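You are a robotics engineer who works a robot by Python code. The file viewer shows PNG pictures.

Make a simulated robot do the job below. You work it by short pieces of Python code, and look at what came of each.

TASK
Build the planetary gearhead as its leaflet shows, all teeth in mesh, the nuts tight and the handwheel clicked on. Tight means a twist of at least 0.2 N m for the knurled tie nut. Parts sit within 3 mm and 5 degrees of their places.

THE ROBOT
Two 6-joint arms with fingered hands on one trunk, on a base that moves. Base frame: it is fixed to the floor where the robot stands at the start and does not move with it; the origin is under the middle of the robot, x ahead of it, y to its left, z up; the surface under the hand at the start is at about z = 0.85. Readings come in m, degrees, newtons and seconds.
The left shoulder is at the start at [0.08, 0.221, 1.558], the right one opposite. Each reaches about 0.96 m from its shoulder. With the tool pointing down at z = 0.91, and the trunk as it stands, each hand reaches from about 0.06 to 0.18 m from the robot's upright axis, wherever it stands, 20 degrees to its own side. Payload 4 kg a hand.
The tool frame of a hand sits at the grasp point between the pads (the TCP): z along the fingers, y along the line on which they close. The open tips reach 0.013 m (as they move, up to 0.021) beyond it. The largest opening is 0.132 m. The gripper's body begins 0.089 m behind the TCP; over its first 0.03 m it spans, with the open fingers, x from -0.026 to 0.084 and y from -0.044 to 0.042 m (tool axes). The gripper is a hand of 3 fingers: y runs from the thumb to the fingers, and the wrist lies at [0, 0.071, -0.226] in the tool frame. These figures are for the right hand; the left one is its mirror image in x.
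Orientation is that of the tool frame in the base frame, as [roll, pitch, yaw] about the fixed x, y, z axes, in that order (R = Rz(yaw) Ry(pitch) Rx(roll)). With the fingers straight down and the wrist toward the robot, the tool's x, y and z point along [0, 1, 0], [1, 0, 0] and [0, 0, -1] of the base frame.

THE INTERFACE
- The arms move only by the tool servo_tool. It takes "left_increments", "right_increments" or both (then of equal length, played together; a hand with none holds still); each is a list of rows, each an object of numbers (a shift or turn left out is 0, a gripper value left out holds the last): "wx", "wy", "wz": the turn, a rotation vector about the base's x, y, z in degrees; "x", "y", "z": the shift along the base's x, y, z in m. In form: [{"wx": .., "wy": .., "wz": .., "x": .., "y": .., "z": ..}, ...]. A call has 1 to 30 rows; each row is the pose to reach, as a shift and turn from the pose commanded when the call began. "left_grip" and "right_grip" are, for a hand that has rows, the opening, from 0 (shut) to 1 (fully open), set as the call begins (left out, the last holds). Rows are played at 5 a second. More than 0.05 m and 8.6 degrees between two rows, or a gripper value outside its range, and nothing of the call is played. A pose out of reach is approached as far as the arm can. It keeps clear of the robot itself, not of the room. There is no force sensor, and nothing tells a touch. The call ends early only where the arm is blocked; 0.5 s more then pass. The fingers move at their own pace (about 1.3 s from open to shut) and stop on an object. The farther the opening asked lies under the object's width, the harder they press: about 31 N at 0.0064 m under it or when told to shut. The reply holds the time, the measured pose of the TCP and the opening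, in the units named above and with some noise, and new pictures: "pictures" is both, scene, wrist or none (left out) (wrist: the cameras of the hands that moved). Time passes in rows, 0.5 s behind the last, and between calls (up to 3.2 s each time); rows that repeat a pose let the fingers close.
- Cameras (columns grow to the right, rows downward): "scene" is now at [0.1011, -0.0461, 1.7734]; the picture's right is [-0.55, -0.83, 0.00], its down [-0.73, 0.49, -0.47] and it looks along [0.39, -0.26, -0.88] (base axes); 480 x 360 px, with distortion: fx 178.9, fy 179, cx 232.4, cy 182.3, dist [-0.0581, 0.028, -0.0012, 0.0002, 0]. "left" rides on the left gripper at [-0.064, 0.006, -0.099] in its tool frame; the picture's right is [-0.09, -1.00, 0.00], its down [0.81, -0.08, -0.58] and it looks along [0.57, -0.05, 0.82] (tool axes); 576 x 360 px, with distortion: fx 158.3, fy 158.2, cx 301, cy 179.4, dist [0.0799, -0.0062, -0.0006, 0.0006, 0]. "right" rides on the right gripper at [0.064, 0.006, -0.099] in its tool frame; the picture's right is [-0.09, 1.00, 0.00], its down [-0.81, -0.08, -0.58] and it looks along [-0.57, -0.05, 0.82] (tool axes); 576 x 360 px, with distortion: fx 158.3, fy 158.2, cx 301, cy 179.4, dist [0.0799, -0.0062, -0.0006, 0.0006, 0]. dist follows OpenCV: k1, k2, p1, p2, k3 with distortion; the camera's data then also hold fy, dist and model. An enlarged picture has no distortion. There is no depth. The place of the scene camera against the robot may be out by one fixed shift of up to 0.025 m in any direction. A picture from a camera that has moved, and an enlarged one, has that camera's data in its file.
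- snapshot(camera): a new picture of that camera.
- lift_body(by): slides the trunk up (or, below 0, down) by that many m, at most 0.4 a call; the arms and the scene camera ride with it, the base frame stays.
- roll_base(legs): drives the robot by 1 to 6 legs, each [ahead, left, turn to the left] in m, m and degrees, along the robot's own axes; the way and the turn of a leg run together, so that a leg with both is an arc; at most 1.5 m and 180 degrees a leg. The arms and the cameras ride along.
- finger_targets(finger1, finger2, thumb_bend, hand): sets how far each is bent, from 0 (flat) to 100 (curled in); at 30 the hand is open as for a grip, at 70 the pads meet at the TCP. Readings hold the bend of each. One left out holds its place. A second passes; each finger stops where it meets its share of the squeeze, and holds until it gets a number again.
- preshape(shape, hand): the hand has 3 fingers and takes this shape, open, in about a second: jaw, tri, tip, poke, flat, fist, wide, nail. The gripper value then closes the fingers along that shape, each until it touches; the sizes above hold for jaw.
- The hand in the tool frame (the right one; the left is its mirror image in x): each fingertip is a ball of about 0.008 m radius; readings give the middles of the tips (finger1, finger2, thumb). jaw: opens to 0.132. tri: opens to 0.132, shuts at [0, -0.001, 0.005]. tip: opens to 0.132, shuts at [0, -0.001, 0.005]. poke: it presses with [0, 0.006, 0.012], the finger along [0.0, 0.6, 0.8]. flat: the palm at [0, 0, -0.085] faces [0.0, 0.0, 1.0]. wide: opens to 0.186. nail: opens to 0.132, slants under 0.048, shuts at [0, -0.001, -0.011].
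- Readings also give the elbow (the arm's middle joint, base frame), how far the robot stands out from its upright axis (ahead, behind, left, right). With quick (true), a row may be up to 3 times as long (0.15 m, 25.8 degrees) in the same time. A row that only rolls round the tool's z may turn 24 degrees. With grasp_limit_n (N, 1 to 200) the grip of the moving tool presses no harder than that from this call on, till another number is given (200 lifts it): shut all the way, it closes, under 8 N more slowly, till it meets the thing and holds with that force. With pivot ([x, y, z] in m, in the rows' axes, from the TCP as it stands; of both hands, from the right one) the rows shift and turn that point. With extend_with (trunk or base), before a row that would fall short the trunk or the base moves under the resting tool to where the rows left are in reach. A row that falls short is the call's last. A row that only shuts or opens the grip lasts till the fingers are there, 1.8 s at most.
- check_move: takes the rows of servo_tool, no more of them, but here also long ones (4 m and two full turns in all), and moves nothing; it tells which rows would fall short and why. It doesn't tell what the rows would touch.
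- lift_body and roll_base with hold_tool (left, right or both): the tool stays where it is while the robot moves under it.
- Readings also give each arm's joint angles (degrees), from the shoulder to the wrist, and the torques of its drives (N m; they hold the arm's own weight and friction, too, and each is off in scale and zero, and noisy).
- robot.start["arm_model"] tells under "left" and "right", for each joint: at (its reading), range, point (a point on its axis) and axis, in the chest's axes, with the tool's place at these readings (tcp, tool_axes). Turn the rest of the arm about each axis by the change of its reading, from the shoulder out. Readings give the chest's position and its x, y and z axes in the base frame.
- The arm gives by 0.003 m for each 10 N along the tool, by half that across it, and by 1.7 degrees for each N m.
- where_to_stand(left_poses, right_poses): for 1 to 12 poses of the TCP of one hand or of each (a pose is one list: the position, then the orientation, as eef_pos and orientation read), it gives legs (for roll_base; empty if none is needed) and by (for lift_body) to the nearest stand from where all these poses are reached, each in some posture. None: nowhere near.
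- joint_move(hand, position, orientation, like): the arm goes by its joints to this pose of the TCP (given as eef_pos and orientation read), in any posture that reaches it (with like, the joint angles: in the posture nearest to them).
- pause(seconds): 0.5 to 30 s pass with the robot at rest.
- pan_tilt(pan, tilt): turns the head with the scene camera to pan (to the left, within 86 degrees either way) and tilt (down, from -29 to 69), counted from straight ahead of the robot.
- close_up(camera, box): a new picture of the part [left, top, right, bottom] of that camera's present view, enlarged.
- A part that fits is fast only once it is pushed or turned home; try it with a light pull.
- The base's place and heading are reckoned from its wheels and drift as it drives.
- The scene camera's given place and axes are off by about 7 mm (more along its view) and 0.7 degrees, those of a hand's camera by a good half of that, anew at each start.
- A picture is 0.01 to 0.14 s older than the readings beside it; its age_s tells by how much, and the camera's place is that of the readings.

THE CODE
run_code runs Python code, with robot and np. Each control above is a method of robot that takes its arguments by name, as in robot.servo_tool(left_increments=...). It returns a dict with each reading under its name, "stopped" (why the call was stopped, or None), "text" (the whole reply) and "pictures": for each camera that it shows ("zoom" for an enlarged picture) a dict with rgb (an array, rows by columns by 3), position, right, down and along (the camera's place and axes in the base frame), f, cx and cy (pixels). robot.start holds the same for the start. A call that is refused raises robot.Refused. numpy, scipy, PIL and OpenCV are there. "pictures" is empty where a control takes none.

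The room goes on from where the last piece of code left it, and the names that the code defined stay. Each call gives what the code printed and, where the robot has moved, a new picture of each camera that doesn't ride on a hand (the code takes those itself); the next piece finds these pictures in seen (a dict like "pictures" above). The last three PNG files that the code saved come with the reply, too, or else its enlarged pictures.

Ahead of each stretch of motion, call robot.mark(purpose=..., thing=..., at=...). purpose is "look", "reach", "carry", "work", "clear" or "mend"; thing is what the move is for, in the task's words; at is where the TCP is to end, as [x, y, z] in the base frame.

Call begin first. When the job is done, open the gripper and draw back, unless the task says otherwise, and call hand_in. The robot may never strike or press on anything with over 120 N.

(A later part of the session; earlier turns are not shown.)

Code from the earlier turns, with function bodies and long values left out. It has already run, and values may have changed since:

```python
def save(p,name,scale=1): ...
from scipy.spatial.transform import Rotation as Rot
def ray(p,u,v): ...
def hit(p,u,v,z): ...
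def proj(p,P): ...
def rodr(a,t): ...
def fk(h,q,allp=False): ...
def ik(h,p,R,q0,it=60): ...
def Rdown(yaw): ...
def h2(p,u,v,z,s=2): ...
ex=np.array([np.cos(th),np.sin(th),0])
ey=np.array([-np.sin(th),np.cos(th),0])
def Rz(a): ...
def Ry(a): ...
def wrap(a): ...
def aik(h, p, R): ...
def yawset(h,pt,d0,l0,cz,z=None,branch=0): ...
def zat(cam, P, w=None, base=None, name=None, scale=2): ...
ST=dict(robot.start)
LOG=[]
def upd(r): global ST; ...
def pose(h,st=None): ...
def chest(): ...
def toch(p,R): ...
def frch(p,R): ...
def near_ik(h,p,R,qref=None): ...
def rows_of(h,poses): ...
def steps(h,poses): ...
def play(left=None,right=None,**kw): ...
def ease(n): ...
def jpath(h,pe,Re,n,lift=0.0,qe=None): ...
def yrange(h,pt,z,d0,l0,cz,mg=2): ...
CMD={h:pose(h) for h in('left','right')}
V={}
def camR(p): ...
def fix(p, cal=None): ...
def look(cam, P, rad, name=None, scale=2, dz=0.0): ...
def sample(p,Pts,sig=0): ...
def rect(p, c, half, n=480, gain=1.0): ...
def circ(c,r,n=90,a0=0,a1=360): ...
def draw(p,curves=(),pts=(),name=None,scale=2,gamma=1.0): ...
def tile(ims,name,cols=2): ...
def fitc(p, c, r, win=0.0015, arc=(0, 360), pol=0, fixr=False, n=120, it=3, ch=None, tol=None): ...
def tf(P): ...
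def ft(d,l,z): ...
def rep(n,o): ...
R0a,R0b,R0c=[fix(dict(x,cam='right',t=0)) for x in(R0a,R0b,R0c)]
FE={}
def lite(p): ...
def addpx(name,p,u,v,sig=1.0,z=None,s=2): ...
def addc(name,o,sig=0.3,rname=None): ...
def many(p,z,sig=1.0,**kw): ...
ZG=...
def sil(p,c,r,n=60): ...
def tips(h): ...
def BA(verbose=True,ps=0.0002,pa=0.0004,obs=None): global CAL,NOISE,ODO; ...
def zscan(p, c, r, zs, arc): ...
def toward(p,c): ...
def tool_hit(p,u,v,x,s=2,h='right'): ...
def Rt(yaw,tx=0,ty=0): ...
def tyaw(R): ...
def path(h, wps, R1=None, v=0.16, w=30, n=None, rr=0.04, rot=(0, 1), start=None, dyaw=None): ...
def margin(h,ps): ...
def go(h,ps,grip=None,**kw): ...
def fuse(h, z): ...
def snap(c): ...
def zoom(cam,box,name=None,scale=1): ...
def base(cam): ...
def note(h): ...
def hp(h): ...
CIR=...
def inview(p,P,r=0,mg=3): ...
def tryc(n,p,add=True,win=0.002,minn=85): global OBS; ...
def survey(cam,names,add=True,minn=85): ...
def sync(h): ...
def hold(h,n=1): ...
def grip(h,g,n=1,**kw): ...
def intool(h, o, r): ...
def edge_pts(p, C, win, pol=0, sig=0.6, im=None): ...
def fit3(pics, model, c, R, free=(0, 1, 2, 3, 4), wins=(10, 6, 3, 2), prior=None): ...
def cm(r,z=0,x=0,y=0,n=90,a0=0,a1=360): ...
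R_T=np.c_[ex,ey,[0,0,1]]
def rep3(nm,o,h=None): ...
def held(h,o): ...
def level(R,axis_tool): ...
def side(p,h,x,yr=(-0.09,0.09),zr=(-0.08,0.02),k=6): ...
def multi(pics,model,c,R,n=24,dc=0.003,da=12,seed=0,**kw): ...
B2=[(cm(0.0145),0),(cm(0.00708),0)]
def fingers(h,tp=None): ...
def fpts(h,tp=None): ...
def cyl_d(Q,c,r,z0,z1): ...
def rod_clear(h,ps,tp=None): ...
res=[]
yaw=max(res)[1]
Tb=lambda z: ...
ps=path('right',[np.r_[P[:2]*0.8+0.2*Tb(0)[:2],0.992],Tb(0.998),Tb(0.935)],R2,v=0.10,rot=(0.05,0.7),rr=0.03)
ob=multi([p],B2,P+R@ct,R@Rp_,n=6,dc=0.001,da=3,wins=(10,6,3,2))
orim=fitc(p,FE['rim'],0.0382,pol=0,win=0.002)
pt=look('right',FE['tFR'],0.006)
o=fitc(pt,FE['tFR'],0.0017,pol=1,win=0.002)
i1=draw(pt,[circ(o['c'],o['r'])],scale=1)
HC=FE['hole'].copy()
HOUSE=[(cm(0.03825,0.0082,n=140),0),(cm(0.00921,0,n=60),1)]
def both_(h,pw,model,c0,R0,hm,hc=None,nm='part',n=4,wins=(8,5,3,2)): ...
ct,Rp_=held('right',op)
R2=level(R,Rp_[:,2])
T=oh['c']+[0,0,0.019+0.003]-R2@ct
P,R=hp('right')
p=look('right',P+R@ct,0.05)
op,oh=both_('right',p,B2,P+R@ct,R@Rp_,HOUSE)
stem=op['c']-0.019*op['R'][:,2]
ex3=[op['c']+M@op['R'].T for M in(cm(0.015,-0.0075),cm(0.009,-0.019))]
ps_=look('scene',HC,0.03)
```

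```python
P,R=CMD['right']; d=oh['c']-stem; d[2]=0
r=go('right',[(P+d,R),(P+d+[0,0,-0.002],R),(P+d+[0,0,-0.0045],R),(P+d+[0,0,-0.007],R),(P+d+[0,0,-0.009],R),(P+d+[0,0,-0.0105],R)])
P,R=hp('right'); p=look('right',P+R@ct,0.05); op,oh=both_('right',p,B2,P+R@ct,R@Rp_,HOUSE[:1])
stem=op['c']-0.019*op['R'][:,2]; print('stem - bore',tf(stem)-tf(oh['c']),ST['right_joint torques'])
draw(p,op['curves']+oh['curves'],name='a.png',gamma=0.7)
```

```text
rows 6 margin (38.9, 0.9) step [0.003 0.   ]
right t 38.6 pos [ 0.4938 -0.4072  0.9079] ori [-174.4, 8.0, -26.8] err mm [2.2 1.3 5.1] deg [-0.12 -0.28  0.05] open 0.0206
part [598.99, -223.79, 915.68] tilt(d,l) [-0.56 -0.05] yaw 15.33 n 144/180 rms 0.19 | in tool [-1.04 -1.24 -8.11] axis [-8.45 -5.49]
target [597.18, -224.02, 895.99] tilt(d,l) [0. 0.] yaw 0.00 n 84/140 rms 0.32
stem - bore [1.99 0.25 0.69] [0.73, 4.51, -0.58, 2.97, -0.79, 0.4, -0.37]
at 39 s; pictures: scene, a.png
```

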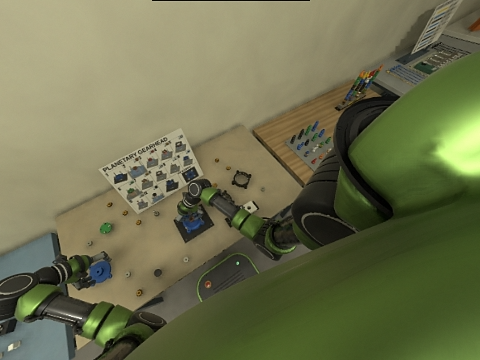

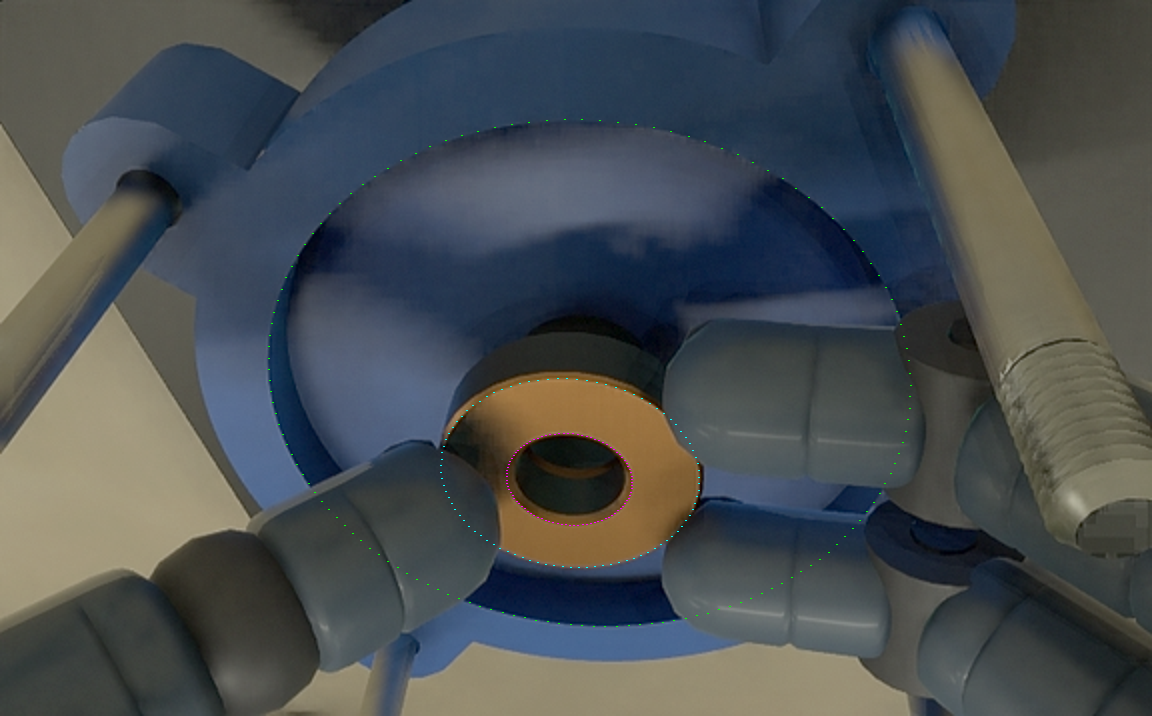

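```python
P,R=CMD['right']; d=oh['c']-stem; d[2]=0
r=go('right',[(P+d*k+[0,0,z],R) for k,z in[(0.1,0.002),(0.4,0.003),(0.7,0.003),(1,0.003),(1,0.003)]])
ct,Rp_=held('right',op)
P,R=hp('right'); p=look('right',P+R@ct,0.05); op,oh=both_('right',p,B2,P+R@ct,R@Rp_,HOUSE[:1])
stem=op['c']-0.019*op['R'][:,2]; print('stem - bore',tf(stem)-tf(oh['c']),ST['right_joint torques'])
draw(p,op['curves']+oh['curves'],name='a.png',gamma=0.7)
for st in LOG[-12:]:
    c,A=np.array(st['chest position']),np.array(st['chest axes']); pp,RR=fk('right',st['right_joint angles']); print(st['time'],st['right_joint angles'],tf(st['right_eef_pos']),(tf(A.T@pp+c)-tf(st['right_eef_pos'])).round(1),tf(c),st['right_joint torques'])
```

```text
rows 5 margin (40.0, 1.3) step [0.002 0.   ]
right t 39.7 pos [ 0.4904 -0.4078  0.908 ] ori [-174.5, 7.9, -26.8] err mm [0.7 0.3 2.2] deg [-0.26 -0.32  0.06] open 0.0201
part [596.64, -224.64, 916.21] tilt(d,l) [-2.91  1.43] yaw 15.35 n 141/180 rms 0.20 | in tool [-1.15 -1.59 -7.91] axis [-10.96  -6.52]
target [596.28, -224.16, 896.73] tilt(d,l) [0. 0.] yaw 0.00 n 95/140 rms 0.29
stem - bore [ 1.32 -0.95  0.51] [-0.54, 4.42, -1.26, 5.48, -0.31, -0.09, -0.04]
18.0 [44.0, -15.4, 0.0, 99.7, 48.5, -105.5, 70.8] [ 495.04 -509.49  909.1 ] [-1.8  0.3  2.5] [ 180.73 -211.27 1559.  ] [0.83, 2.26, -0.92, 6.4, 0.58, -0.43, -0.16]
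19.3 [44.2, -15.0, 0.0, 97.6, 48.2, -104.5, 69.4] [ 496.47 -510.26  898.6 ] [-3.   1.2  1.9] [ 181.39 -210.73 1558.3 ] [-0.23, 1.78, -1.11, 6.58, 0.34, -0.21, -0.2]
21.9 [33.4, -19.3, 0.0, 108.7, 39.0, -98.1, 79.1] [ 499.11 -505.02  924.3 ] [-3.7  1.6  1.7] [ 182.08 -210.28 1558.9 ] [-0.33, 0.76, -0.64, 7.14, 0.23, -0.08, -0.09]
22.8 [33.5, -19.3, 0.0, 108.7, 39.0, -98.0, 79.1] [ 499.11 -505.02  924.2 ] [-3.5  1.1  1.8] [ 181.92 -210.12 1558.9 ] [-0.06, 1.61, -0.59, 6.91, 0.35, -0.1, -0.08]
25.2 [33.5, -19.3, 0.0, 108.7, 39.0, -98.0, 79.1] [ 499.14 -505.11  924.2 ] [-3.6  1.2  1.8] [ 181.92 -210.12 1558.9 ] [0.27, 1.31, -1.04, 6.62, 0.29, -0.15, -0.16]
26.8 [32.9, -19.0, 0.0, 101.4, 38.2, -89.0, 79.0] [ 496.91 -506.62  881.4 ] [-1.5  1.6  1.5] [ 181.89 -210.03 1558.9 ] [0.52, 0.81, -1.16, 5.45, 0.14, -0.17, -0.17]
28.7 [32.9, -19.1, 0.0, 101.4, 38.1, -89.0, 79.0] [ 496.27 -505.68  880.3 ] [-2.   1.   2.1] [ 181.98 -209.99 1558.9 ] [0.62, 0.38, -0.73, 5.98, 0.01, -0.25, -0.06]
30.3 [32.6, -19.9, 0.0, 106.4, 38.2, -92.1, 81.8] [ 496.86 -504.31  906.7 ] [-1.7  0.8  1.6] [ 181.92 -210.12 1558.9 ] [0.29, 1.92, -1.41, 7.51, 0.4, -0.22, -0.09]
35.9 [-15.5, -1.5, 0.0, 90.6, 47.6, -78.4, 111.8] [ 598.01 -227.39  928.2 ] [-4.5  2.1  0.3] [ 181.81 -208.89 1558.3 ] [-0.71, 7.18, -1.18, 7.12, 0.5, 0.18, -0.18]
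37.2 [-17.3, -1.3, 0.0, 88.7, 45.1, -75.7, 111.6] [ 596.6  -225.45  911.3 ] [-2.6  2.1  2.7] [ 181.91 -208.86 1558.3 ] [-1.04, 7.31, -0.8, 7.06, 0.38, 0.19, -0.05]
38.6 [-17.1, -0.8, 0.0, 87.1, 45.5, -75.0, 110.6] [ 599.47 -224.25  907.9 ] [-3.2  0.3  1.6] [ 181.   -209.59 1559.4 ] [0.73, 4.51, -0.58, 2.97, -0.79, 0.4, -0.37]
39.7 [-17.1, -1.2, 0.0, 87.7, 45.4, -75.0, 110.6] [ 596.45 -225.92  908.  ] [-1.4 -0.3  1.1] [ 181.71 -211.04 1558.5 ] [-0.54, 4.42, -1.26, 5.48, -0.31, -0.09, -0.04]
at 40 s; pictures: scene, a.png
```

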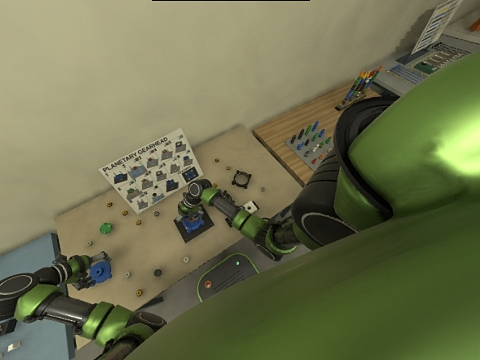

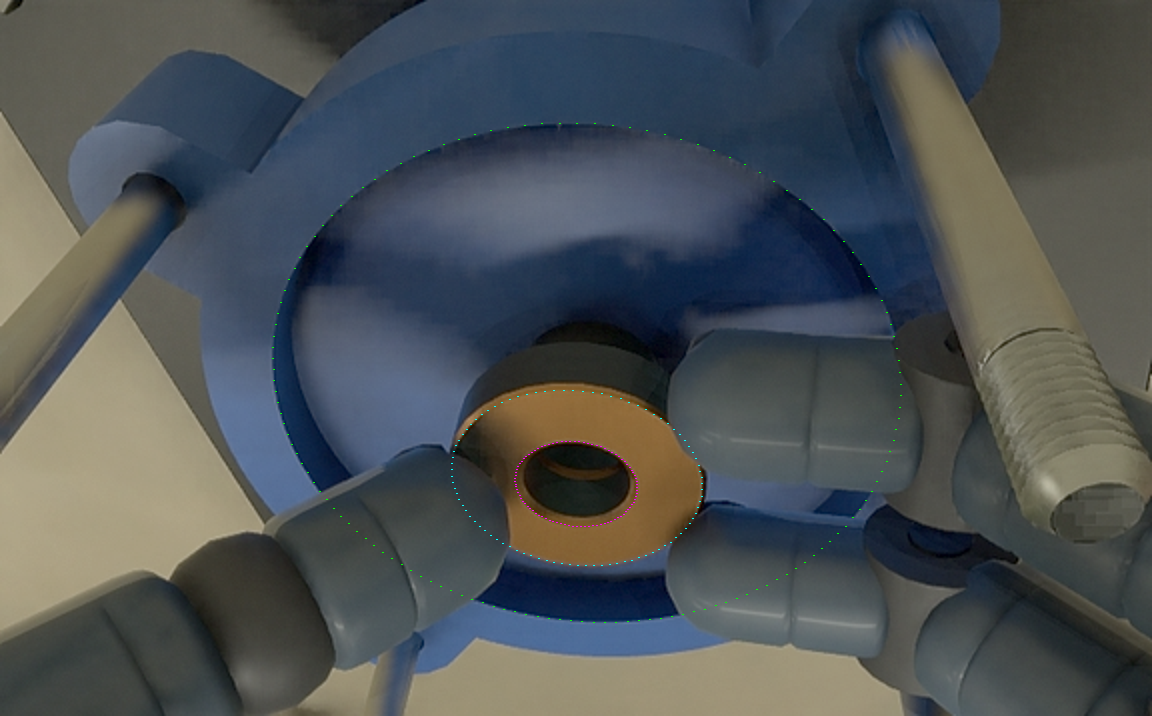

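```python
def bushstate(show=True):
    global op,oh,ct,Rp_,stem,p
    P,R=hp('right'); p=look('right',P+R@ct,0.05); op,oh=both_('right',p,B2,P+R@ct,R@Rp_,HOUSE[:1]); ct,Rp_=held('right',op)
    stem=op['c']-0.0197*op['R'][:,2]; print('stem - bore',tf(stem)-tf(oh['c']),'hand - bore',tf(P)-tf(oh['c']),'cmd',tf(CMD['right'][0]),ST['right_joint torques'])
    draw(p,op['curves']+oh['curves'],name='a.png',gamma=0.7)
ct,Rp_=held('right',op); st_=ct-0.0197*Rp_[:,2]
P,R=CMD['right']; a=op['R'][:,2]; v=np.cross(a,[0,0,1.]); R2=Rot.from_rotvec(v).as_matrix()@R
d=oh['c']-stem; d[2]=0; T=P+R@st_-R2@st_+[0,0,0.0045]+d*0.5
r=go('right',[(P+[0,0,0.003],R),(T,R2),(T,R2)]); bushstate()
```

```text
rows 3 margin (37.4, 2.3) step [3.000e-03 3.242e+00]
right t 40.8 pos [ 0.4904 -0.4089  0.9092] ori [-173.6, 11.3, -26.8] err mm [ 0.7 -1.  -1.1] deg [-0.23  0.02 -0.08] open 0.0189
part [596.65, -226.23, 916.75] tilt(d,l) [ 2.38 -0.2 ] yaw 15.26 n 150/180 rms 0.18 | in tool [-1.05 -1.66 -7.  ] axis [-8.87 -6.53]
target [597.34, -224.79, 896.81] tilt(d,l) [0. 0.] yaw 0.00 n 82/140 rms 0.23
stem - bore [-1.51 -1.37  0.26] hand - bore [-1.16 -2.24 12.73] cmd [ 595.77 -226.25  910.35] [0.74, 8.46, -1.19, 7.04, 0.62, 0.01, -0.02]
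at 41 s; pictures: scene, a.png
```

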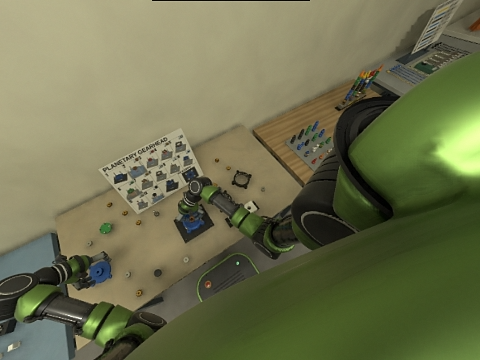

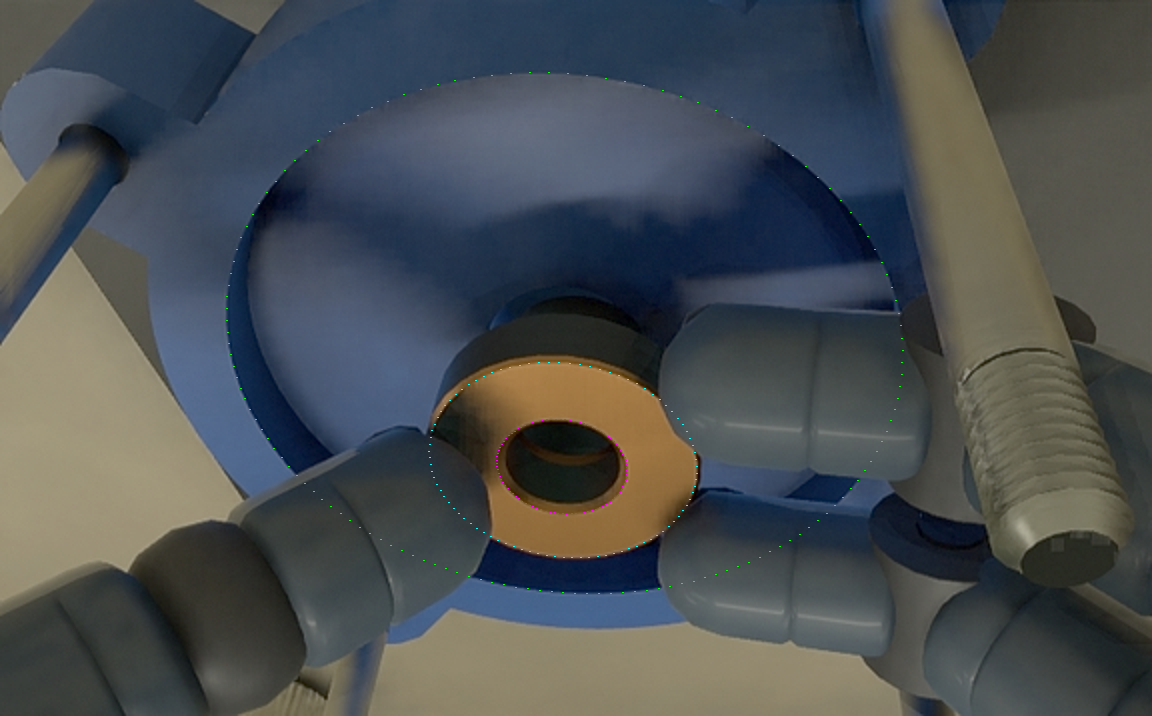

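```python
def correct(h,pivot_tool,axis_world,d,gain=1.0,dyaw=0.0):
    P,R=CMD[h]; v=np.cross(axis_world,[0,0,1.])*gain; R2=Rz(np.radians(dyaw))@Rot.from_rotvec(v).as_matrix()@R
    return P+R@pivot_tool-R2@pivot_tool+d,R2
d=oh['c']-stem; d[2]=0.0005; T=correct('right',ct-0.0197*Rp_[:,2],op['R'][:,2],d)
r=go('right',[T,T]); bushstate()
```

```text
rows 2 margin (39.2, 1.8) step [2.000e-03 2.386e+00]
right t 41.5 pos [ 0.4918 -0.4059  0.9114] ori [-173.5, 8.8, -26.7] err mm [0.7 1.  0.5] deg [-0.3  -0.07 -0.01] open 0.0184
part [597.29, -222.85, 918.37] tilt(d,l) [-0.08 -0.26] yaw 15.30 n 140/180 rms 0.17 | in tool [-0.99 -1.67 -6.94] axis [-8.83 -6.2 ]
target [597.21, -223.7, 897.01] tilt(d,l) [0. 0.] yaw 0.00 n 82/140 rms 0.29
stem - bore [0.11 0.94 1.66] hand - bore [-0.14  0.   14.21] cmd [ 596.76 -224.83  910.85] [0.06, 7.33, -0.85, 7.02, 0.46, 0.13, -0.16]
at 42 s; pictures: scene, a.png
```

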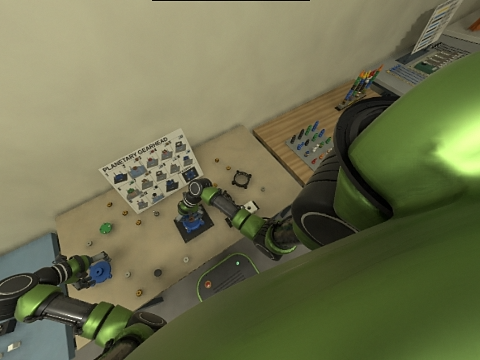

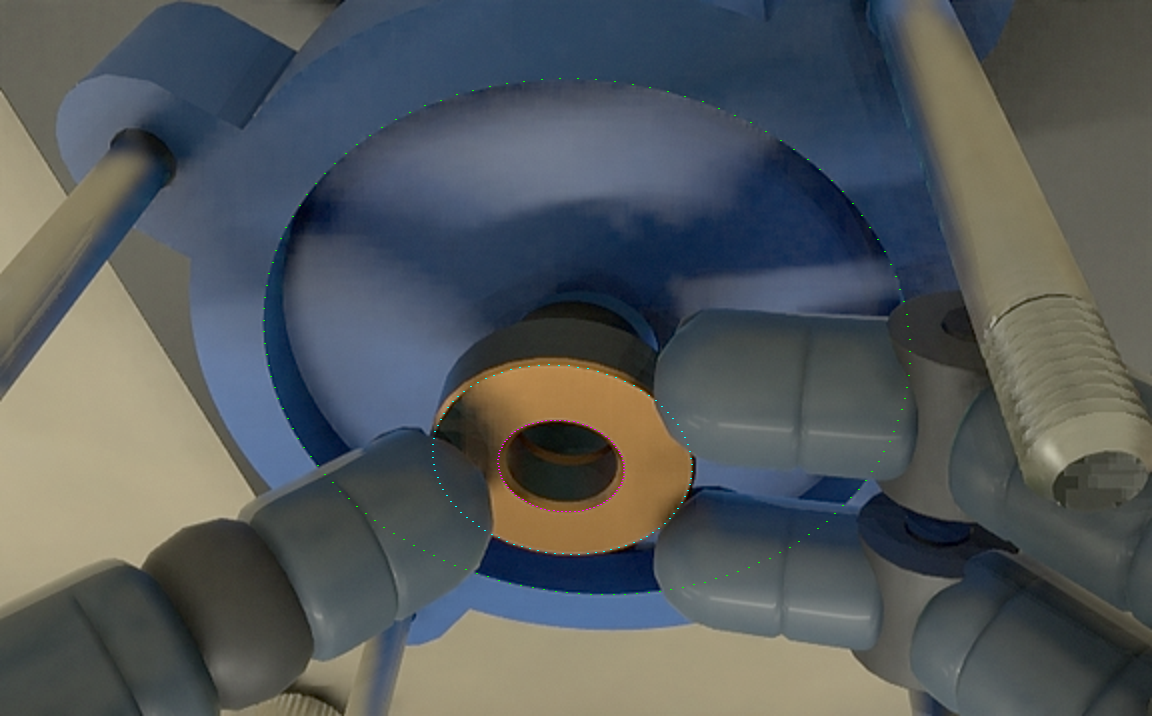

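```python
print(tf(base('scene')['raw']['position']))
for i in range(2):
    r=upd(robot.pause(seconds=0.5)); bushstate(); print(ST['time'],tf(base('scene')['raw']['position']),tf(ST['right_eef_pos']),tf(base('right')['given'][0]),ST['right_joint angles'])
```

```text
[ 279.15 -253.85 1773.5 ]
part [597.6, -222.91, 918.29] tilt(d,l) [-0.11 -0.26] yaw 15.29 n 142/180 rms 0.18 | in tool [-0.98 -1.64 -6.93] axis [-8.85 -6.21]
target [597.22, -223.72, 896.92] tilt(d,l) [0. 0.] yaw 0.00 n 79/140 rms 0.29
stem - bore [0.42 0.9  1.67] hand - bore [ 1.500e-01 -1.000e-02  1.423e+01] cmd [ 596.76 -224.83  910.85] [-0.13, 7.44, -0.61, 7.46, 0.46, -0.01, -0.11]
42.0 [ 279.5  -253.94 1773.5 ] [ 597.47 -223.67  911.3 ] [ 672.6 -251.1  997.7] [-16.6, -0.9, 0.0, 87.5, 46.6, -75.8, 110.7]
part [597.66, -222.91, 918.26] tilt(d,l) [-0.11 -0.21] yaw 15.29 n 144/180 rms 0.18 | in tool [-0.95 -1.64 -7.  ] axis [-8.87 -6.26]
target [597.21, -223.69, 896.93] tilt(d,l) [0. 0.] yaw 0.00 n 86/140 rms 0.29
stem - bore [0.49 0.85 1.63] hand - bore [ 0.2  -0.02 14.13] cmd [ 596.76 -224.83  910.85] [0.06, 7.92, -1.12, 7.17, 0.47, 0.15, -0.14]
42.5 [ 279.5  -253.94 1773.5 ] [ 597.47 -223.67  911.2 ] [ 672.69 -251.07  997.6 ] [-16.6, -0.9, 0.0, 87.5, 46.6, -75.8, 110.7]
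at 43 s; pictures: scene, a.png
```

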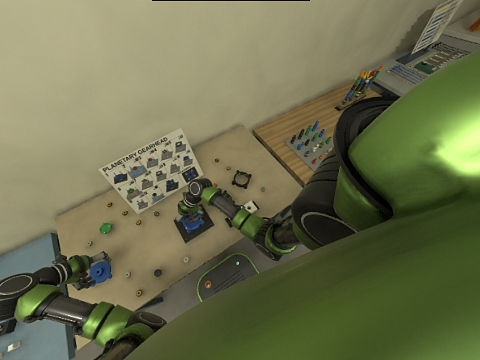

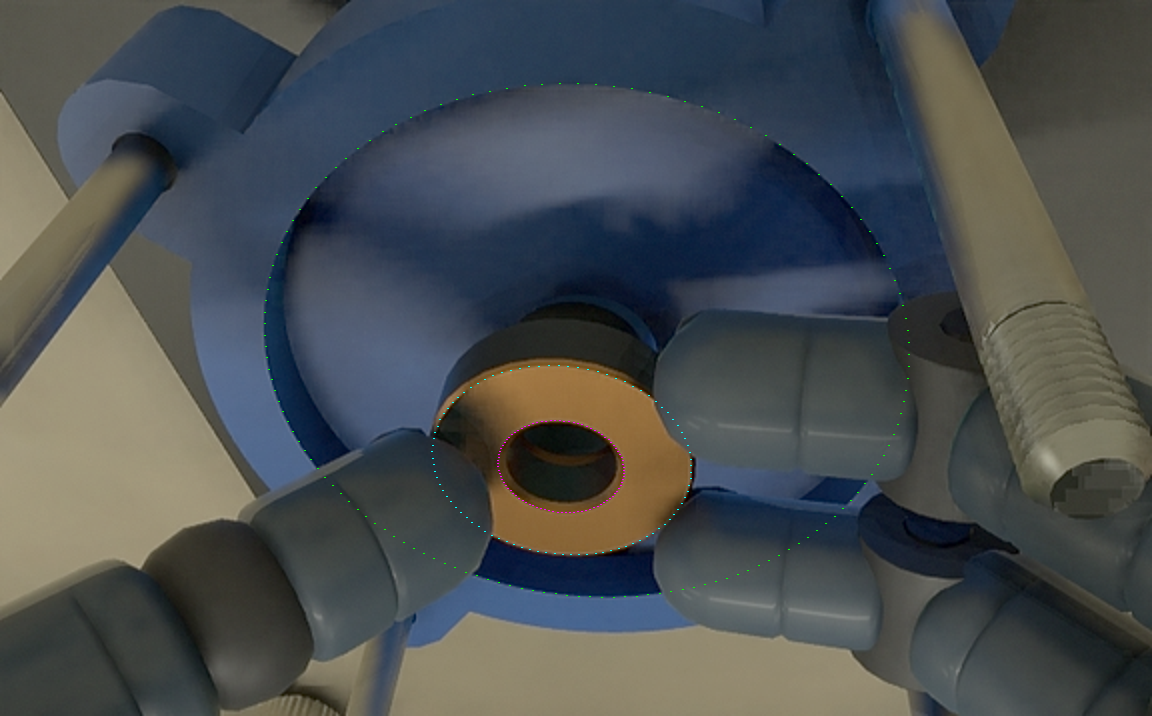

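```python
P,R=CMD['right']; d=(oh['c']-stem)*0.7; d[2]=0
r=go('right',[(P+d+[0,0,z],R) for z in(-0.0005,-0.0015,-0.0025,-0.003)]); bushstate()
```

```text
rows 4 margin (39.2, 0.7) step [0.001 0.   ]
right t 43.7 pos [ 0.4908 -0.4082  0.9079] ori [-173.5, 8.8, -26.8] err mm [ 0.3 -0.9  0. ] deg [-0.3  -0.07 -0.11] open 0.0186
part [597.19, -224.71, 915.16] tilt(d,l) [1.99 0.71] yaw 15.25 n 146/180 rms 0.17 | in tool [-0.93 -2.21 -6.93] axis [-6.89 -7.44]
target [596.91, -224.76, 897.23] tilt(d,l) [0. 0.] yaw 0.00 n 89/140 rms 0.32
stem - bore [-0.4  -0.19 -1.75] hand - bore [-0.08 -1.33 10.74] cmd [ 596.42 -225.43  907.85] [0.34, 7.97, -0.88, 7.03, 0.46, 0.15, -0.11]
at 44 s; pictures: scene, a.png
```

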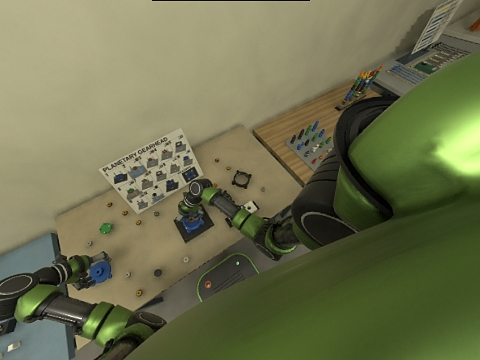

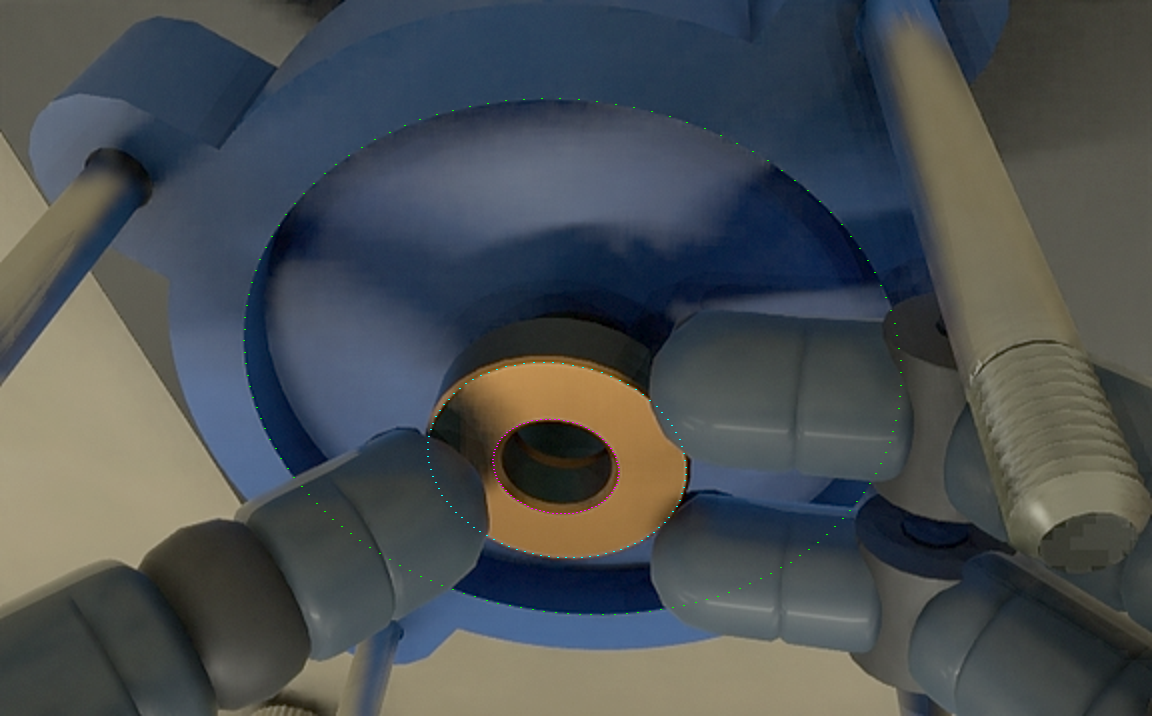

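```python
P,R=CMD['right']
r=go('right',[(P+[0,0,z],R) for z in(-0.0015,-0.0035,-0.0055,-0.0065)]); bushstate()
```

```text
rows 4 margin (39.7, 0.9) step [0.002 0.   ]
right t 44.8 pos [ 0.4905 -0.4077  0.9008] ori [-173.5, 8.8, -26.7] err mm [-0.  -0.4 -0.6] deg [-0.3  -0.07 -0.01] open 0.0189
part [596.65, -224.45, 908.59] tilt(d,l) [1.98 0.66] yaw 15.27 n 145/180 rms 0.17 | in tool [-0.93 -2.25 -6.91] axis [-6.91 -7.39]
target [596.31, -224.63, 896.18] tilt(d,l) [0. 0.] yaw 0.00 n 87/140 rms 0.30
stem - bore [-0.34 -0.05 -7.28] hand - bore [-0.02 -1.24  5.23] cmd [ 596.42 -225.43  901.35] [0.03, 8.0, -1.01, 6.54, 0.49, 0.22, -0.13]
at 45 s; pictures: scene, a.png
```

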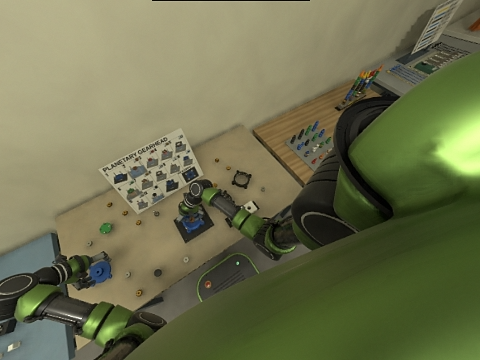

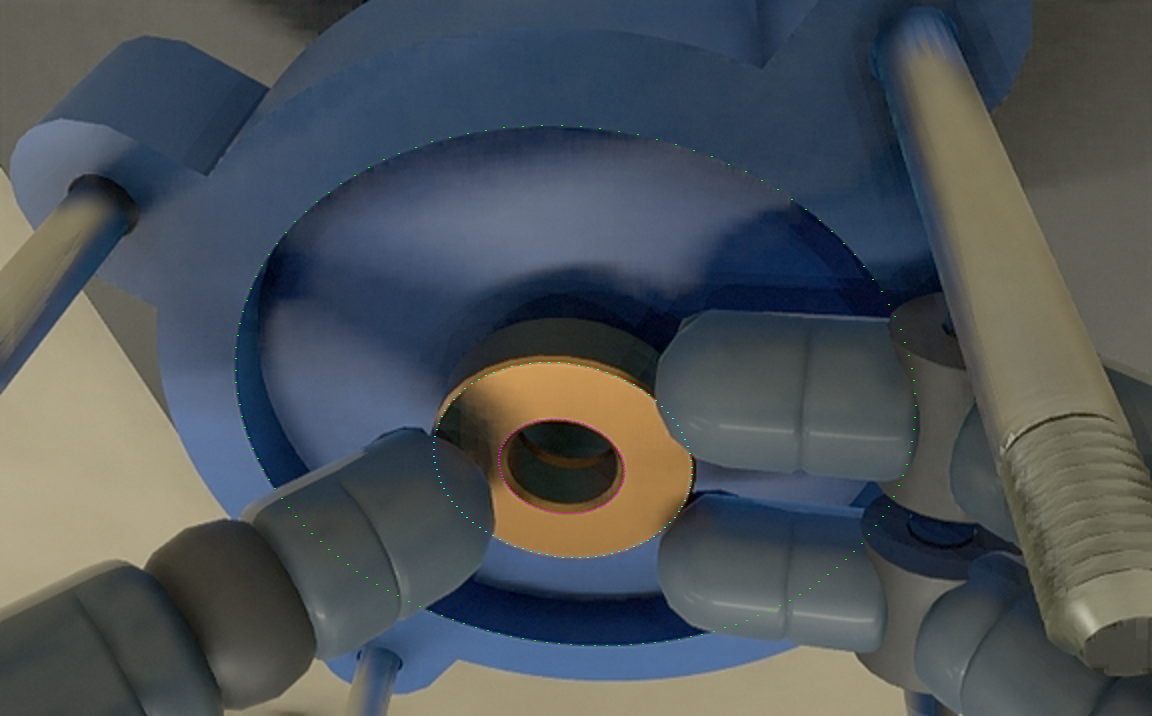

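```python
robot.mark(purpose='clear',thing='bush',at=[float(x) for x in CMD['right'][0]+[0,0,0.012]])
P,R=CMD['right']
r=go('right',[(P,R),(P+[0,0,0.001],R),(P+[0,0,0.005],R),(P+[0,0,0.010],R),(P+[0,0,0.012],R)],grip=0.24)
p=look('right',HC,0.05); op,oh=both_('right',p,B2,HC+[0,0,0.008],R_T,HOUSE[:1],n=8); print(tf(op['c'])-tf(oh['c']))
draw(p,op['curves']+oh['curves'],name='a.png',gamma=0.7)
```

```text
rows 5 margin (38.8, 1.0) step [0.005 0.   ]
right t 47.1 pos [ 0.4909 -0.4067  0.9113] ori [-173.5, 8.8, -26.7] err mm [ 0.4  0.6 -2.1] deg [-0.3  -0.07 -0.01] open 0.0314
part [596.81, -223.39, 904.09] tilt(d,l) [-0.37 -0.3 ] yaw -0.00 n 165/180 rms 0.16 | in tool [ 1.48 -0.54  7.57] axis [-9.14 -6.15]
target [597.04, -223.75, 896.28] tilt(d,l) [0. 0.] yaw 0.00 n 78/140 rms 0.30
[-0.23  0.36  7.81]
at 47 s; pictures: scene, a.png
```

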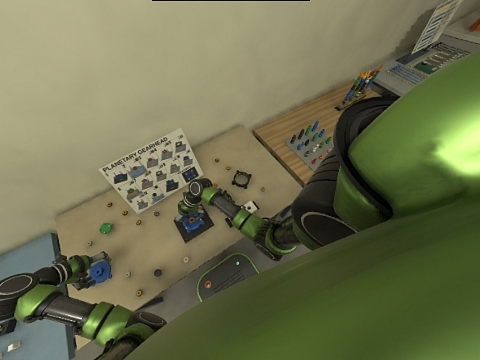

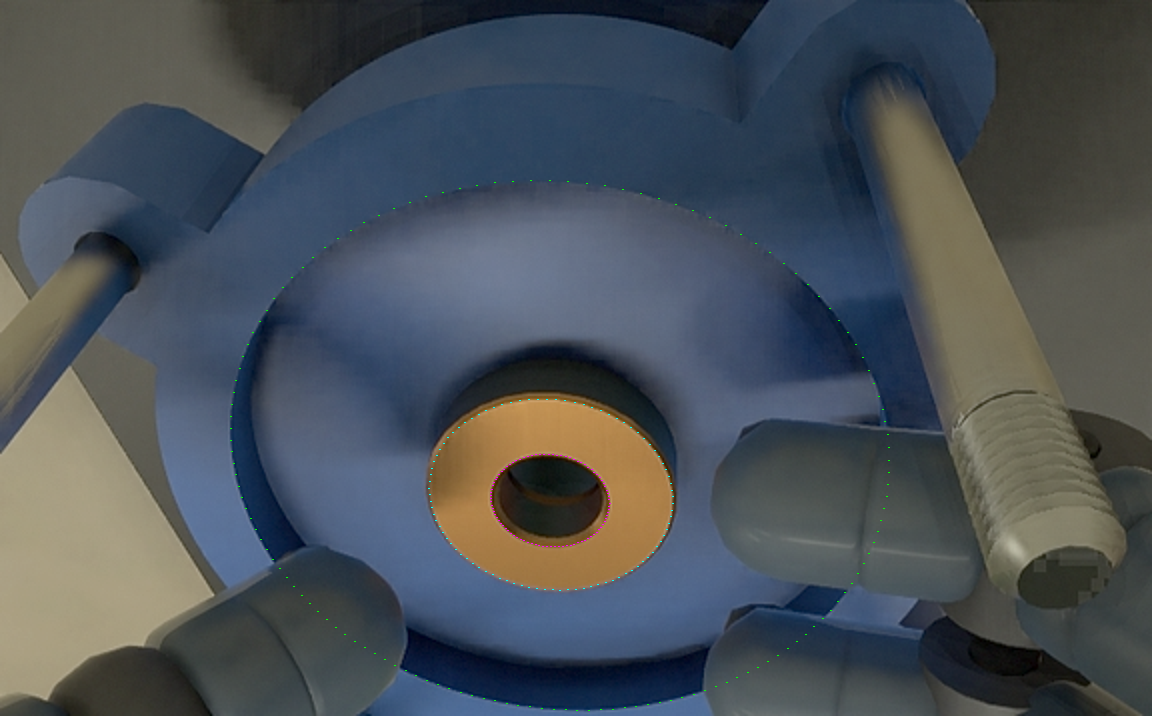

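```python
def tipset(r,open_=0.0,pen=0.001):
    D=r+0.008-pen; yf=np.sqrt(D*D-0.012**2); yc=(D-yf)/2
    return np.array([[0.012,yc+yf+open_,0.0045],[-0.012,yc+yf+open_,0.0045],[0,yc-D-open_,0.003]]),yc
def planet_clear(h,phi,k,yaw,placed,zdisc,zrel=0.006,open_=0.003):
    # gear k held with its bottom zrel over the disc; returns clearance to rods, pins, placed planets
    R=Rt(yaw); out=[9,9,9]
    pins=[HC+0.024*(np.cos(np.radians(phi+90*j))*ex+np.sin(np.radians(phi+90*j))*ey) for j in range(4)]
    for op_ in (0,open_):
        tp,yc=tipset(0.0135,op_); F,rr=fpts(h,tp)
        for dz in (0,0.01,0.025,0.04):
            T=np.r_[pins[k][:2],zdisc+zrel+0.0140+dz]-R@np.array([0,yc,0]); Q=T+F@R.T
            out[0]=min(out[0],min((cyl_d(Q,FE[n],0.003,0.9,0.9635)-rr).min() for n in ZG['t']))
            if dz: continue
            for j in range(4):
                if j==k: continue
                if j in placed: out[2]=min(out[2],(cyl_d(Q,pins[j],0.014,0.9,zdisc+0.0118)-rr).min(),(cyl_d(Q,pins[j],0.0098,0.9,zdisc+0.014)-rr).min())
                else: out[1]=min(out[1],(cyl_d(Q,pins[j],0.0035,0.9,zdisc+0.0125)-rr).min())
    return np.array(out)*1e3
YR={'right':range(-50,46,5),'left':range(130,229,5)}
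import itertools
def table(phi,zdisc):
    best={}
    for k in range(4):
        nb=[(k+1)%4,(k+3)%4]
        for pl in([],[nb[0]],[nb[1]],nb):
            for h in YR:
                best[(k,tuple(sorted(pl)),h)]=max((round(planet_clear(h,phi,k,y,pl+[(k+2)%4],zdisc).min(),1),y) for y in YR[h])
    return best
for phi in(0,10,20,30,45):
    b=table(phi,0.911)
    for hands in(('right',),('left',),('right','left')):
        res=[]
        for order in itertools.permutations(range(4)):
            seq=[]
            for i,k in enumerate(order):
                pl=tuple(sorted(j for j in order[:i] if (j-k)%2)); seq.append(max((b[(k,pl,h)],h[0],k) for h in hands))
            res.append((min(s[0][0] for s in seq),sum(s[0][0] for s in seq),seq))
        m=max(res); print(phi,hands,m[0],[(s[2],s[1],s[0][1],float(s[0][0])) for s in m[2]])
```

```text
0 ('right',) 3.3 [(0, 'r', -45, 4.4), (1, 'r', -45, 4.1), (2, 'r', 45, 4.5), (3, 'r', 0, 3.3)]
0 ('left',) 3.3 [(0, 'l', 225, 4.4), (3, 'l', 225, 4.2), (2, 'l', 135, 4.3), (1, 'l', 180, 3.3)]
0 ('right', 'left') 3.3 [(1, 'l', 200, 5.4), (2, 'r', 45, 4.5), (0, 'r', -45, 4.4), (3, 'r', 0, 3.3)]
10 ('right',) 1.6 [(0, 'r', -50, 1.6), (1, 'r', -35, 4.5), (2, 'r', 45, 2.9), (3, 'r', 10, 3.3)]
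10 ('left',) 1.6 [(2, 'l', 130, 1.6), (3, 'l', 145, 4.5), (0, 'l', 225, 2.9), (1, 'l', 190, 3.3)]
10 ('right', 'left') 2.9 [(0, 'l', 225, 2.9), (1, 'l', 170, 5.4), (2, 'r', 45, 2.9), (3, 'r', 10, 3.3)]
20 ('right',) 0.2 [(1, 'r', -25, 4.5), (2, 'r', 45, 0.5), (0, 'r', 20, 0.2), (3, 'r', 15, 0.8)]
20 ('left',) 0.5 [(3, 'l', 155, 4.5), (2, 'l', 200, 1.0), (0, 'l', 225, 0.5), (1, 'l', 195, 1.1)]
20 ('right', 'left') 0.5 [(3, 'r', 0, 5.4), (2, 'l', 200, 1.0), (0, 'l', 225, 0.5), (1, 'l', 195, 1.1)]
30 ('right',) -2.0 [(0, 'r', 25, 0.5), (3, 'r', -50, -1.4), (2, 'r', -35, -1.4), (1, 'r', -15, -2.0)]
30 ('left',) -2.0 [(3, 'l', 165, 4.5), (0, 'l', 215, 0.7), (1, 'l', 180, 2.3), (2, 'l', 165, -2.0)]
30 ('right', 'left') -2.0 [(3, 'l', 165, 4.5), (0, 'l', 215, 0.7), (1, 'r', -15, 4.5), (2, 'l', 165, -2.0)]
45 ('right',) -0.4 [(1, 'r', 0, 4.2), (2, 'r', 45, 1.7), (0, 'r', 0, 3.7), (3, 'r', 45, -0.4)]
45 ('left',) -0.5 [(2, 'l', 180, 4.5), (3, 'l', 180, 4.3), (1, 'l', 135, 1.7), (0, 'l', 135, -0.5)]
45 ('right', 'left') -0.4 [(0, 'l', 215, 4.7), (3, 'r', -45, 1.7), (1, 'r', 0, 4.2), (2, 'r', -45, -0.4)]
at 47 s; pictures: none, as the robot has not moved
```

```python
cr=np.mean([FE['rp%d'%i] for i in(1,2,3,4)],0); sync('right'); P,R=CMD['right']
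for y in(-90,-88,-86,-84,-82):
    print(y,[(tx,ty,near_ik('right',np.r_[cr[:2],0.89],Rt(y,tx,ty))[0][[4,5,6]].round().tolist()) for tx,ty in[(0,0),(-1,2),(-1,-2)]])
R2=Rt(-83,-1); T=np.r_[cr[:2],0.935]
ps=path('right',[np.r_[P[:2],0.995],np.r_[T[:2]*0.7+0.3*P[:2],0.995],T],R2,v=0.16,w=40,rot=(0.25,0.95),rr=0.03)
print(len(ps),rod_clear('right',ps,[[.012,.03,-.011],[-.012,.03,-.011],[0,-.03,-.012]]),margin('right',ps),steps('right',ps))
```

```text
-90 [(0, 0, [180.0, 39.0, 1.0]), (-1, 2, [175.0, 40.0, 5.0]), (-1, -2, [5.0, -40.0, 176.0])]
-88 [(0, 0, [2.0, -39.0, 176.0]), (-1, 2, [177.0, 40.0, 1.0]), (-1, -2, [7.0, -41.0, 172.0])]
-86 [(0, 0, [5.0, -39.0, 172.0]), (-1, 2, [0.0, -40.0, 177.0]), (-1, -2, [10.0, -41.0, 168.0])]
-84 [(0, 0, [8.0, -39.0, 168.0]), (-1, 2, [3.0, -40.0, 173.0]), (-1, -2, [12.0, -42.0, 164.0])]
-82 [(0, 0, [11.0, -40.0, 163.0]), (-1, 2, [5.0, -40.0, 168.0]), (-1, -2, [15.0, -42.0, 160.0])]
18 9.2 (1.2, 7.1) (np.float64(0.023629998080380778), np.float64(7.996961100901751))
at 47 s; pictures: none, as the robot has not moved
```

```python
R2=Rt(-85,-1,-2)
ps=path('right',[np.r_[P[:2],0.995],np.r_[T[:2]*0.7+0.3*P[:2],0.995],T],R2,v=0.16,w=36,rot=(0.25,1),rr=0.03)
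robot.mark(purpose='reach',thing='red planet carrier',at=[float(T[0]),float(T[1]),0.891])
r=go('right',ps); r=upd(robot.preshape(shape='jaw',hand='right'))
p=look('right',cr,0.05,dz=-0.02); V['r_red2']=p
for i in(1,2,3,4): rep('pin',fitc(p,FE['rp%d'%i],0.00235,pol=0,win=0.002))
save(p,'a.png',2); save(base('right'),'b.png',2)
```

```text
rows 20 margin (4.3, 4.9) step [0.021 6.866]
right t 51.8 pos [ 0.3312 -0.5696  0.9359] ori [178.9, 2.1, -104.1] err mm [ 0.  -1.5  0.9] deg [ 0.12  0.07 -0.1 ] open 0.0311
pin ([521.51, -421.75, 901.34], 'r 2.97', 59, 'rms 0.083')
pin ([506.89, -452.31, 901.33], 'r 2.40', 73, 'rms 0.049')
pin ([476.42, -438.08, 901.34], 'r 2.31', 120, 'rms 0.060')
pin ([490.57, -407.56, 901.34], 'r 2.45', 109, 'rms 0.086')
at 53 s; pictures: scene, a.png, b.png
```

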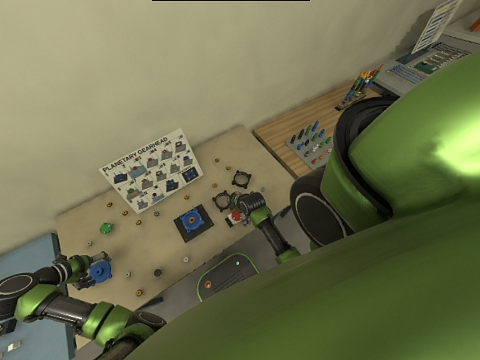

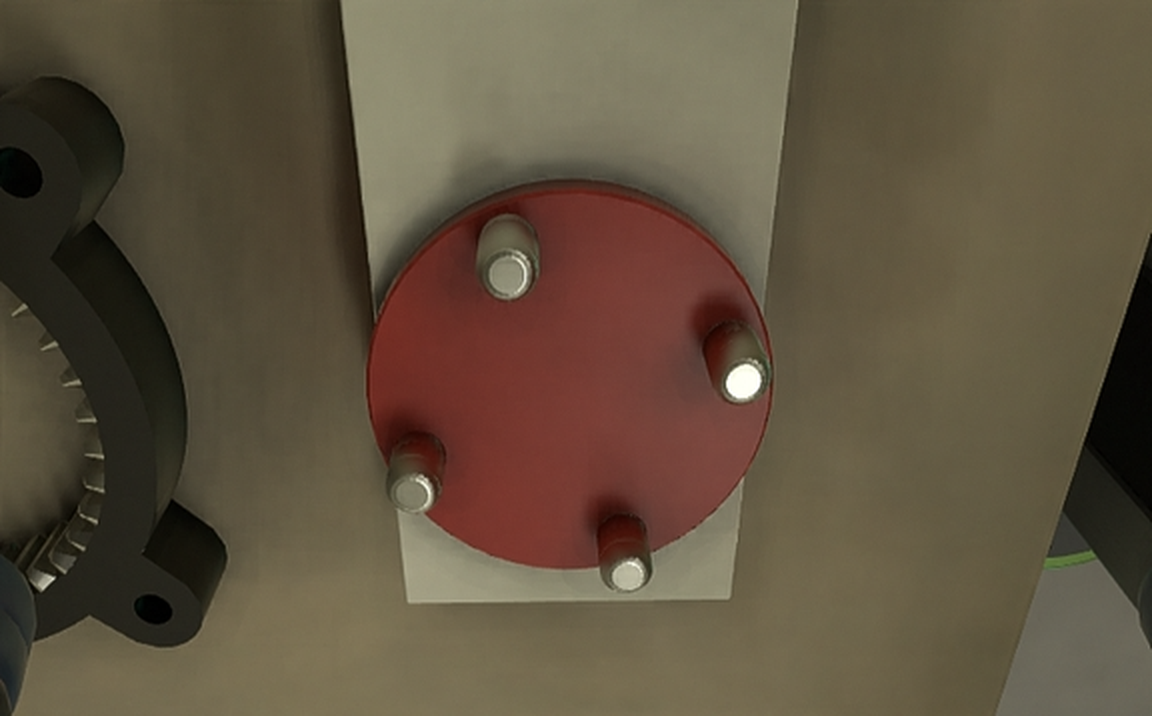

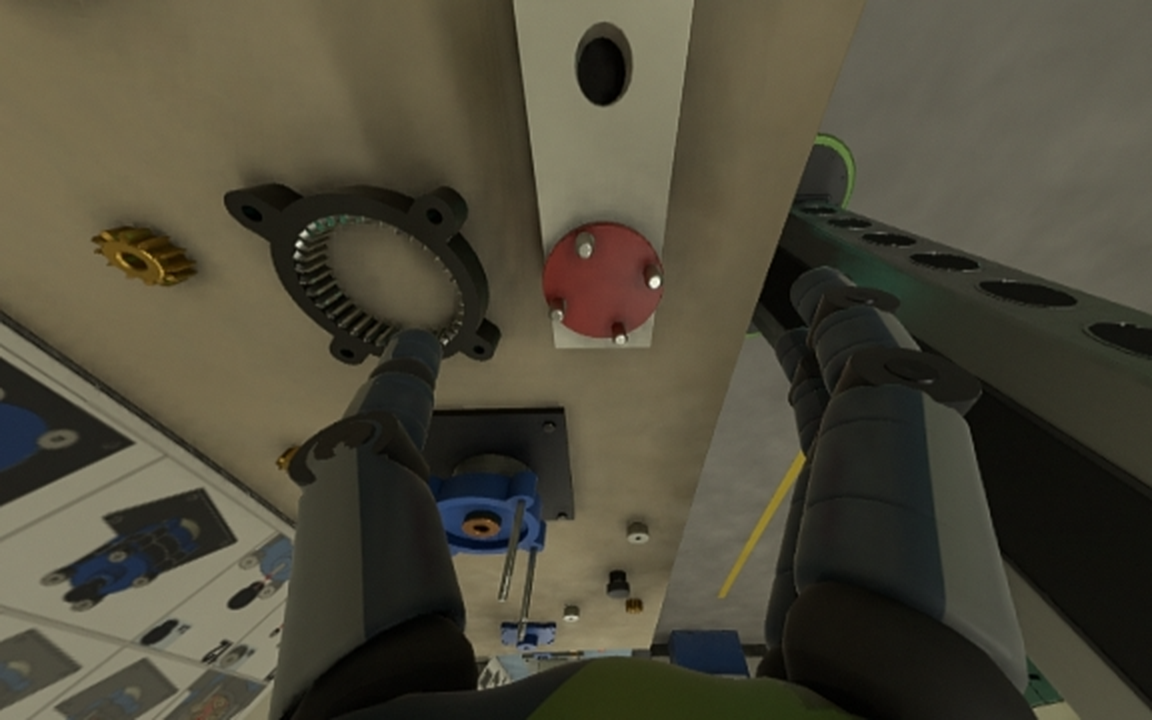

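```python
CIR.pop('hole'); CIR.pop('bush')
FE['red']=np.r_[cr[:2],0.8885]; CIR['red']=(0.0291,0,'red')
got=survey('right',['n2','n3','r1a','r1b','r1c','r1d','rp2','rp3','rp4','rim'])
o=fitc(p,FE['red'],0.0291,pol=-1,win=0.001,ch=[1,0,0]); rep('red',o); addc('red',o,0.3,'red')
o1=fitc(fix(V['r1_red']),FE['red'],0.0291,pol=-1,arc=(-140,10),win=0.001,ch=[1,0,0]); rep('red',o1); addc('red',o1,0.3,'red')
BA(verbose=['hole','rim','red','rp1','rp2','rp3','rp4','r1a','r1b','r1c','r1d'],ps=0.0006,pa=0.0013)
p=fix(p); o=fitc(p,FE['red'],0.0291,pol=-1,win=0.001,ch=[1,0,0]); rep('red',o)
a=toward(p,o['c']); 
for rr_ in(0.0005,): print(zscan(p,o['c'],o['r']+rr_,np.arange(0.875,0.895,0.0001),(a-25,a+25)))
q=fix(V['r1_red']); o1=fitc(q,FE['red'],0.0291,pol=-1,arc=(-140,10),win=0.001,ch=[1,0,0]); a=toward(q,o['c']); print(zscan(q,o1['c'],o1['r']+0.0005,np.arange(0.875,0.895,0.0001),(a-45,a-15)))
print([tf(h2(p,*uv,0.8825)) for uv in[(341,0),(408,602),(731,598),(798,0)]])
tile([rect(p,FE['red'],0.04,600),rect(fix(R0a),FE['red'],0.04,600)],'a.png')
```

```text
right found ['n3', 'r1a', 'r1b', 'r1c', 'r1d', 'rp2', 'rp3', 'rp4']
red ([498.92, -429.79, 888.5], 'r 28.90', 72, 'rms 0.088')
red ([498.35, -428.77, 888.5], 'r 29.13', 108, 'rms 0.033')
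rms 0.44 0.46 odo [-0.35 -0.72 -0.09]
scene [-5.35  2.54 -3.52  0.01  0.35 -0.05] sd [1.89 1.99 1.03 0.13 0.11 0.08]
left [-2.29 -2.03  0.63 -0.13  0.33 -0.16] sd [0.73 0.74 1.   0.15 0.11 0.1 ]
right [-1.59  2.12 -0.16 -0.16  0.17 -0.32] sd [0.44 0.52 0.65 0.08 0.06 0.07]
hole [ 598.08 -224.97  896.93] [0.4 0.4 0.7]; r1a [ 652.34 -455.55  872.06] [0.5 0.4 0.7]; r1b [ 576.17 -457.08  872.07] [0.4 0.4 0.7]; r1c [ 574.71 -380.88  872.07] [0.4 0.3 0.7]; r1d [ 650.86 -379.4   872.07] [0.4 0.4 0.7]; red [ 498.37 -429.97  890.47] [0.4 0.4 0.8]; rim [ 598.2  -225.02  905.18] [0.4 0.4 0.7]; rp1 [ 520.62 -421.34  901.74] [0.4 0.3 0.7]; rp2 [ 506.36 -452.06  901.74] [0.4 0.3 0.7]; rp3 [ 475.76 -437.75  901.73] [0.4 0.3 0.7]; rp4 [ 489.96 -407.09  901.76] [0.4 0.3 0.7]; 
{'bush': 14.48, 'hole': 9.21, 'nut': 12.23, 'red': 28.77, 'rim': 38.26, 'ringhole': 3.42}
bad []
red ([498.72, -430.55, 890.47], 'r 28.55', 72, 'rms 0.087')
[(876.9, 2.2), (877.2, 2.2), (877.4, 2.2), (885.7, 10.3), (888.5, 3.0), (890.7, 4.0), (893.2, 5.2)]
[(882.1, 6.6), (885.0, 21.1), (886.5, 4.6), (890.0, 7.0), (891.8, 22.8)]
[array([ 526.47, -479.5 ,  882.5 ]), array([ 526.41, -389.82,  882.5 ]), array([ 470.57, -389.76,  882.5 ]), array([ 470.61, -479.33,  882.5 ])]
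at 53 s; pictures: a.png
```

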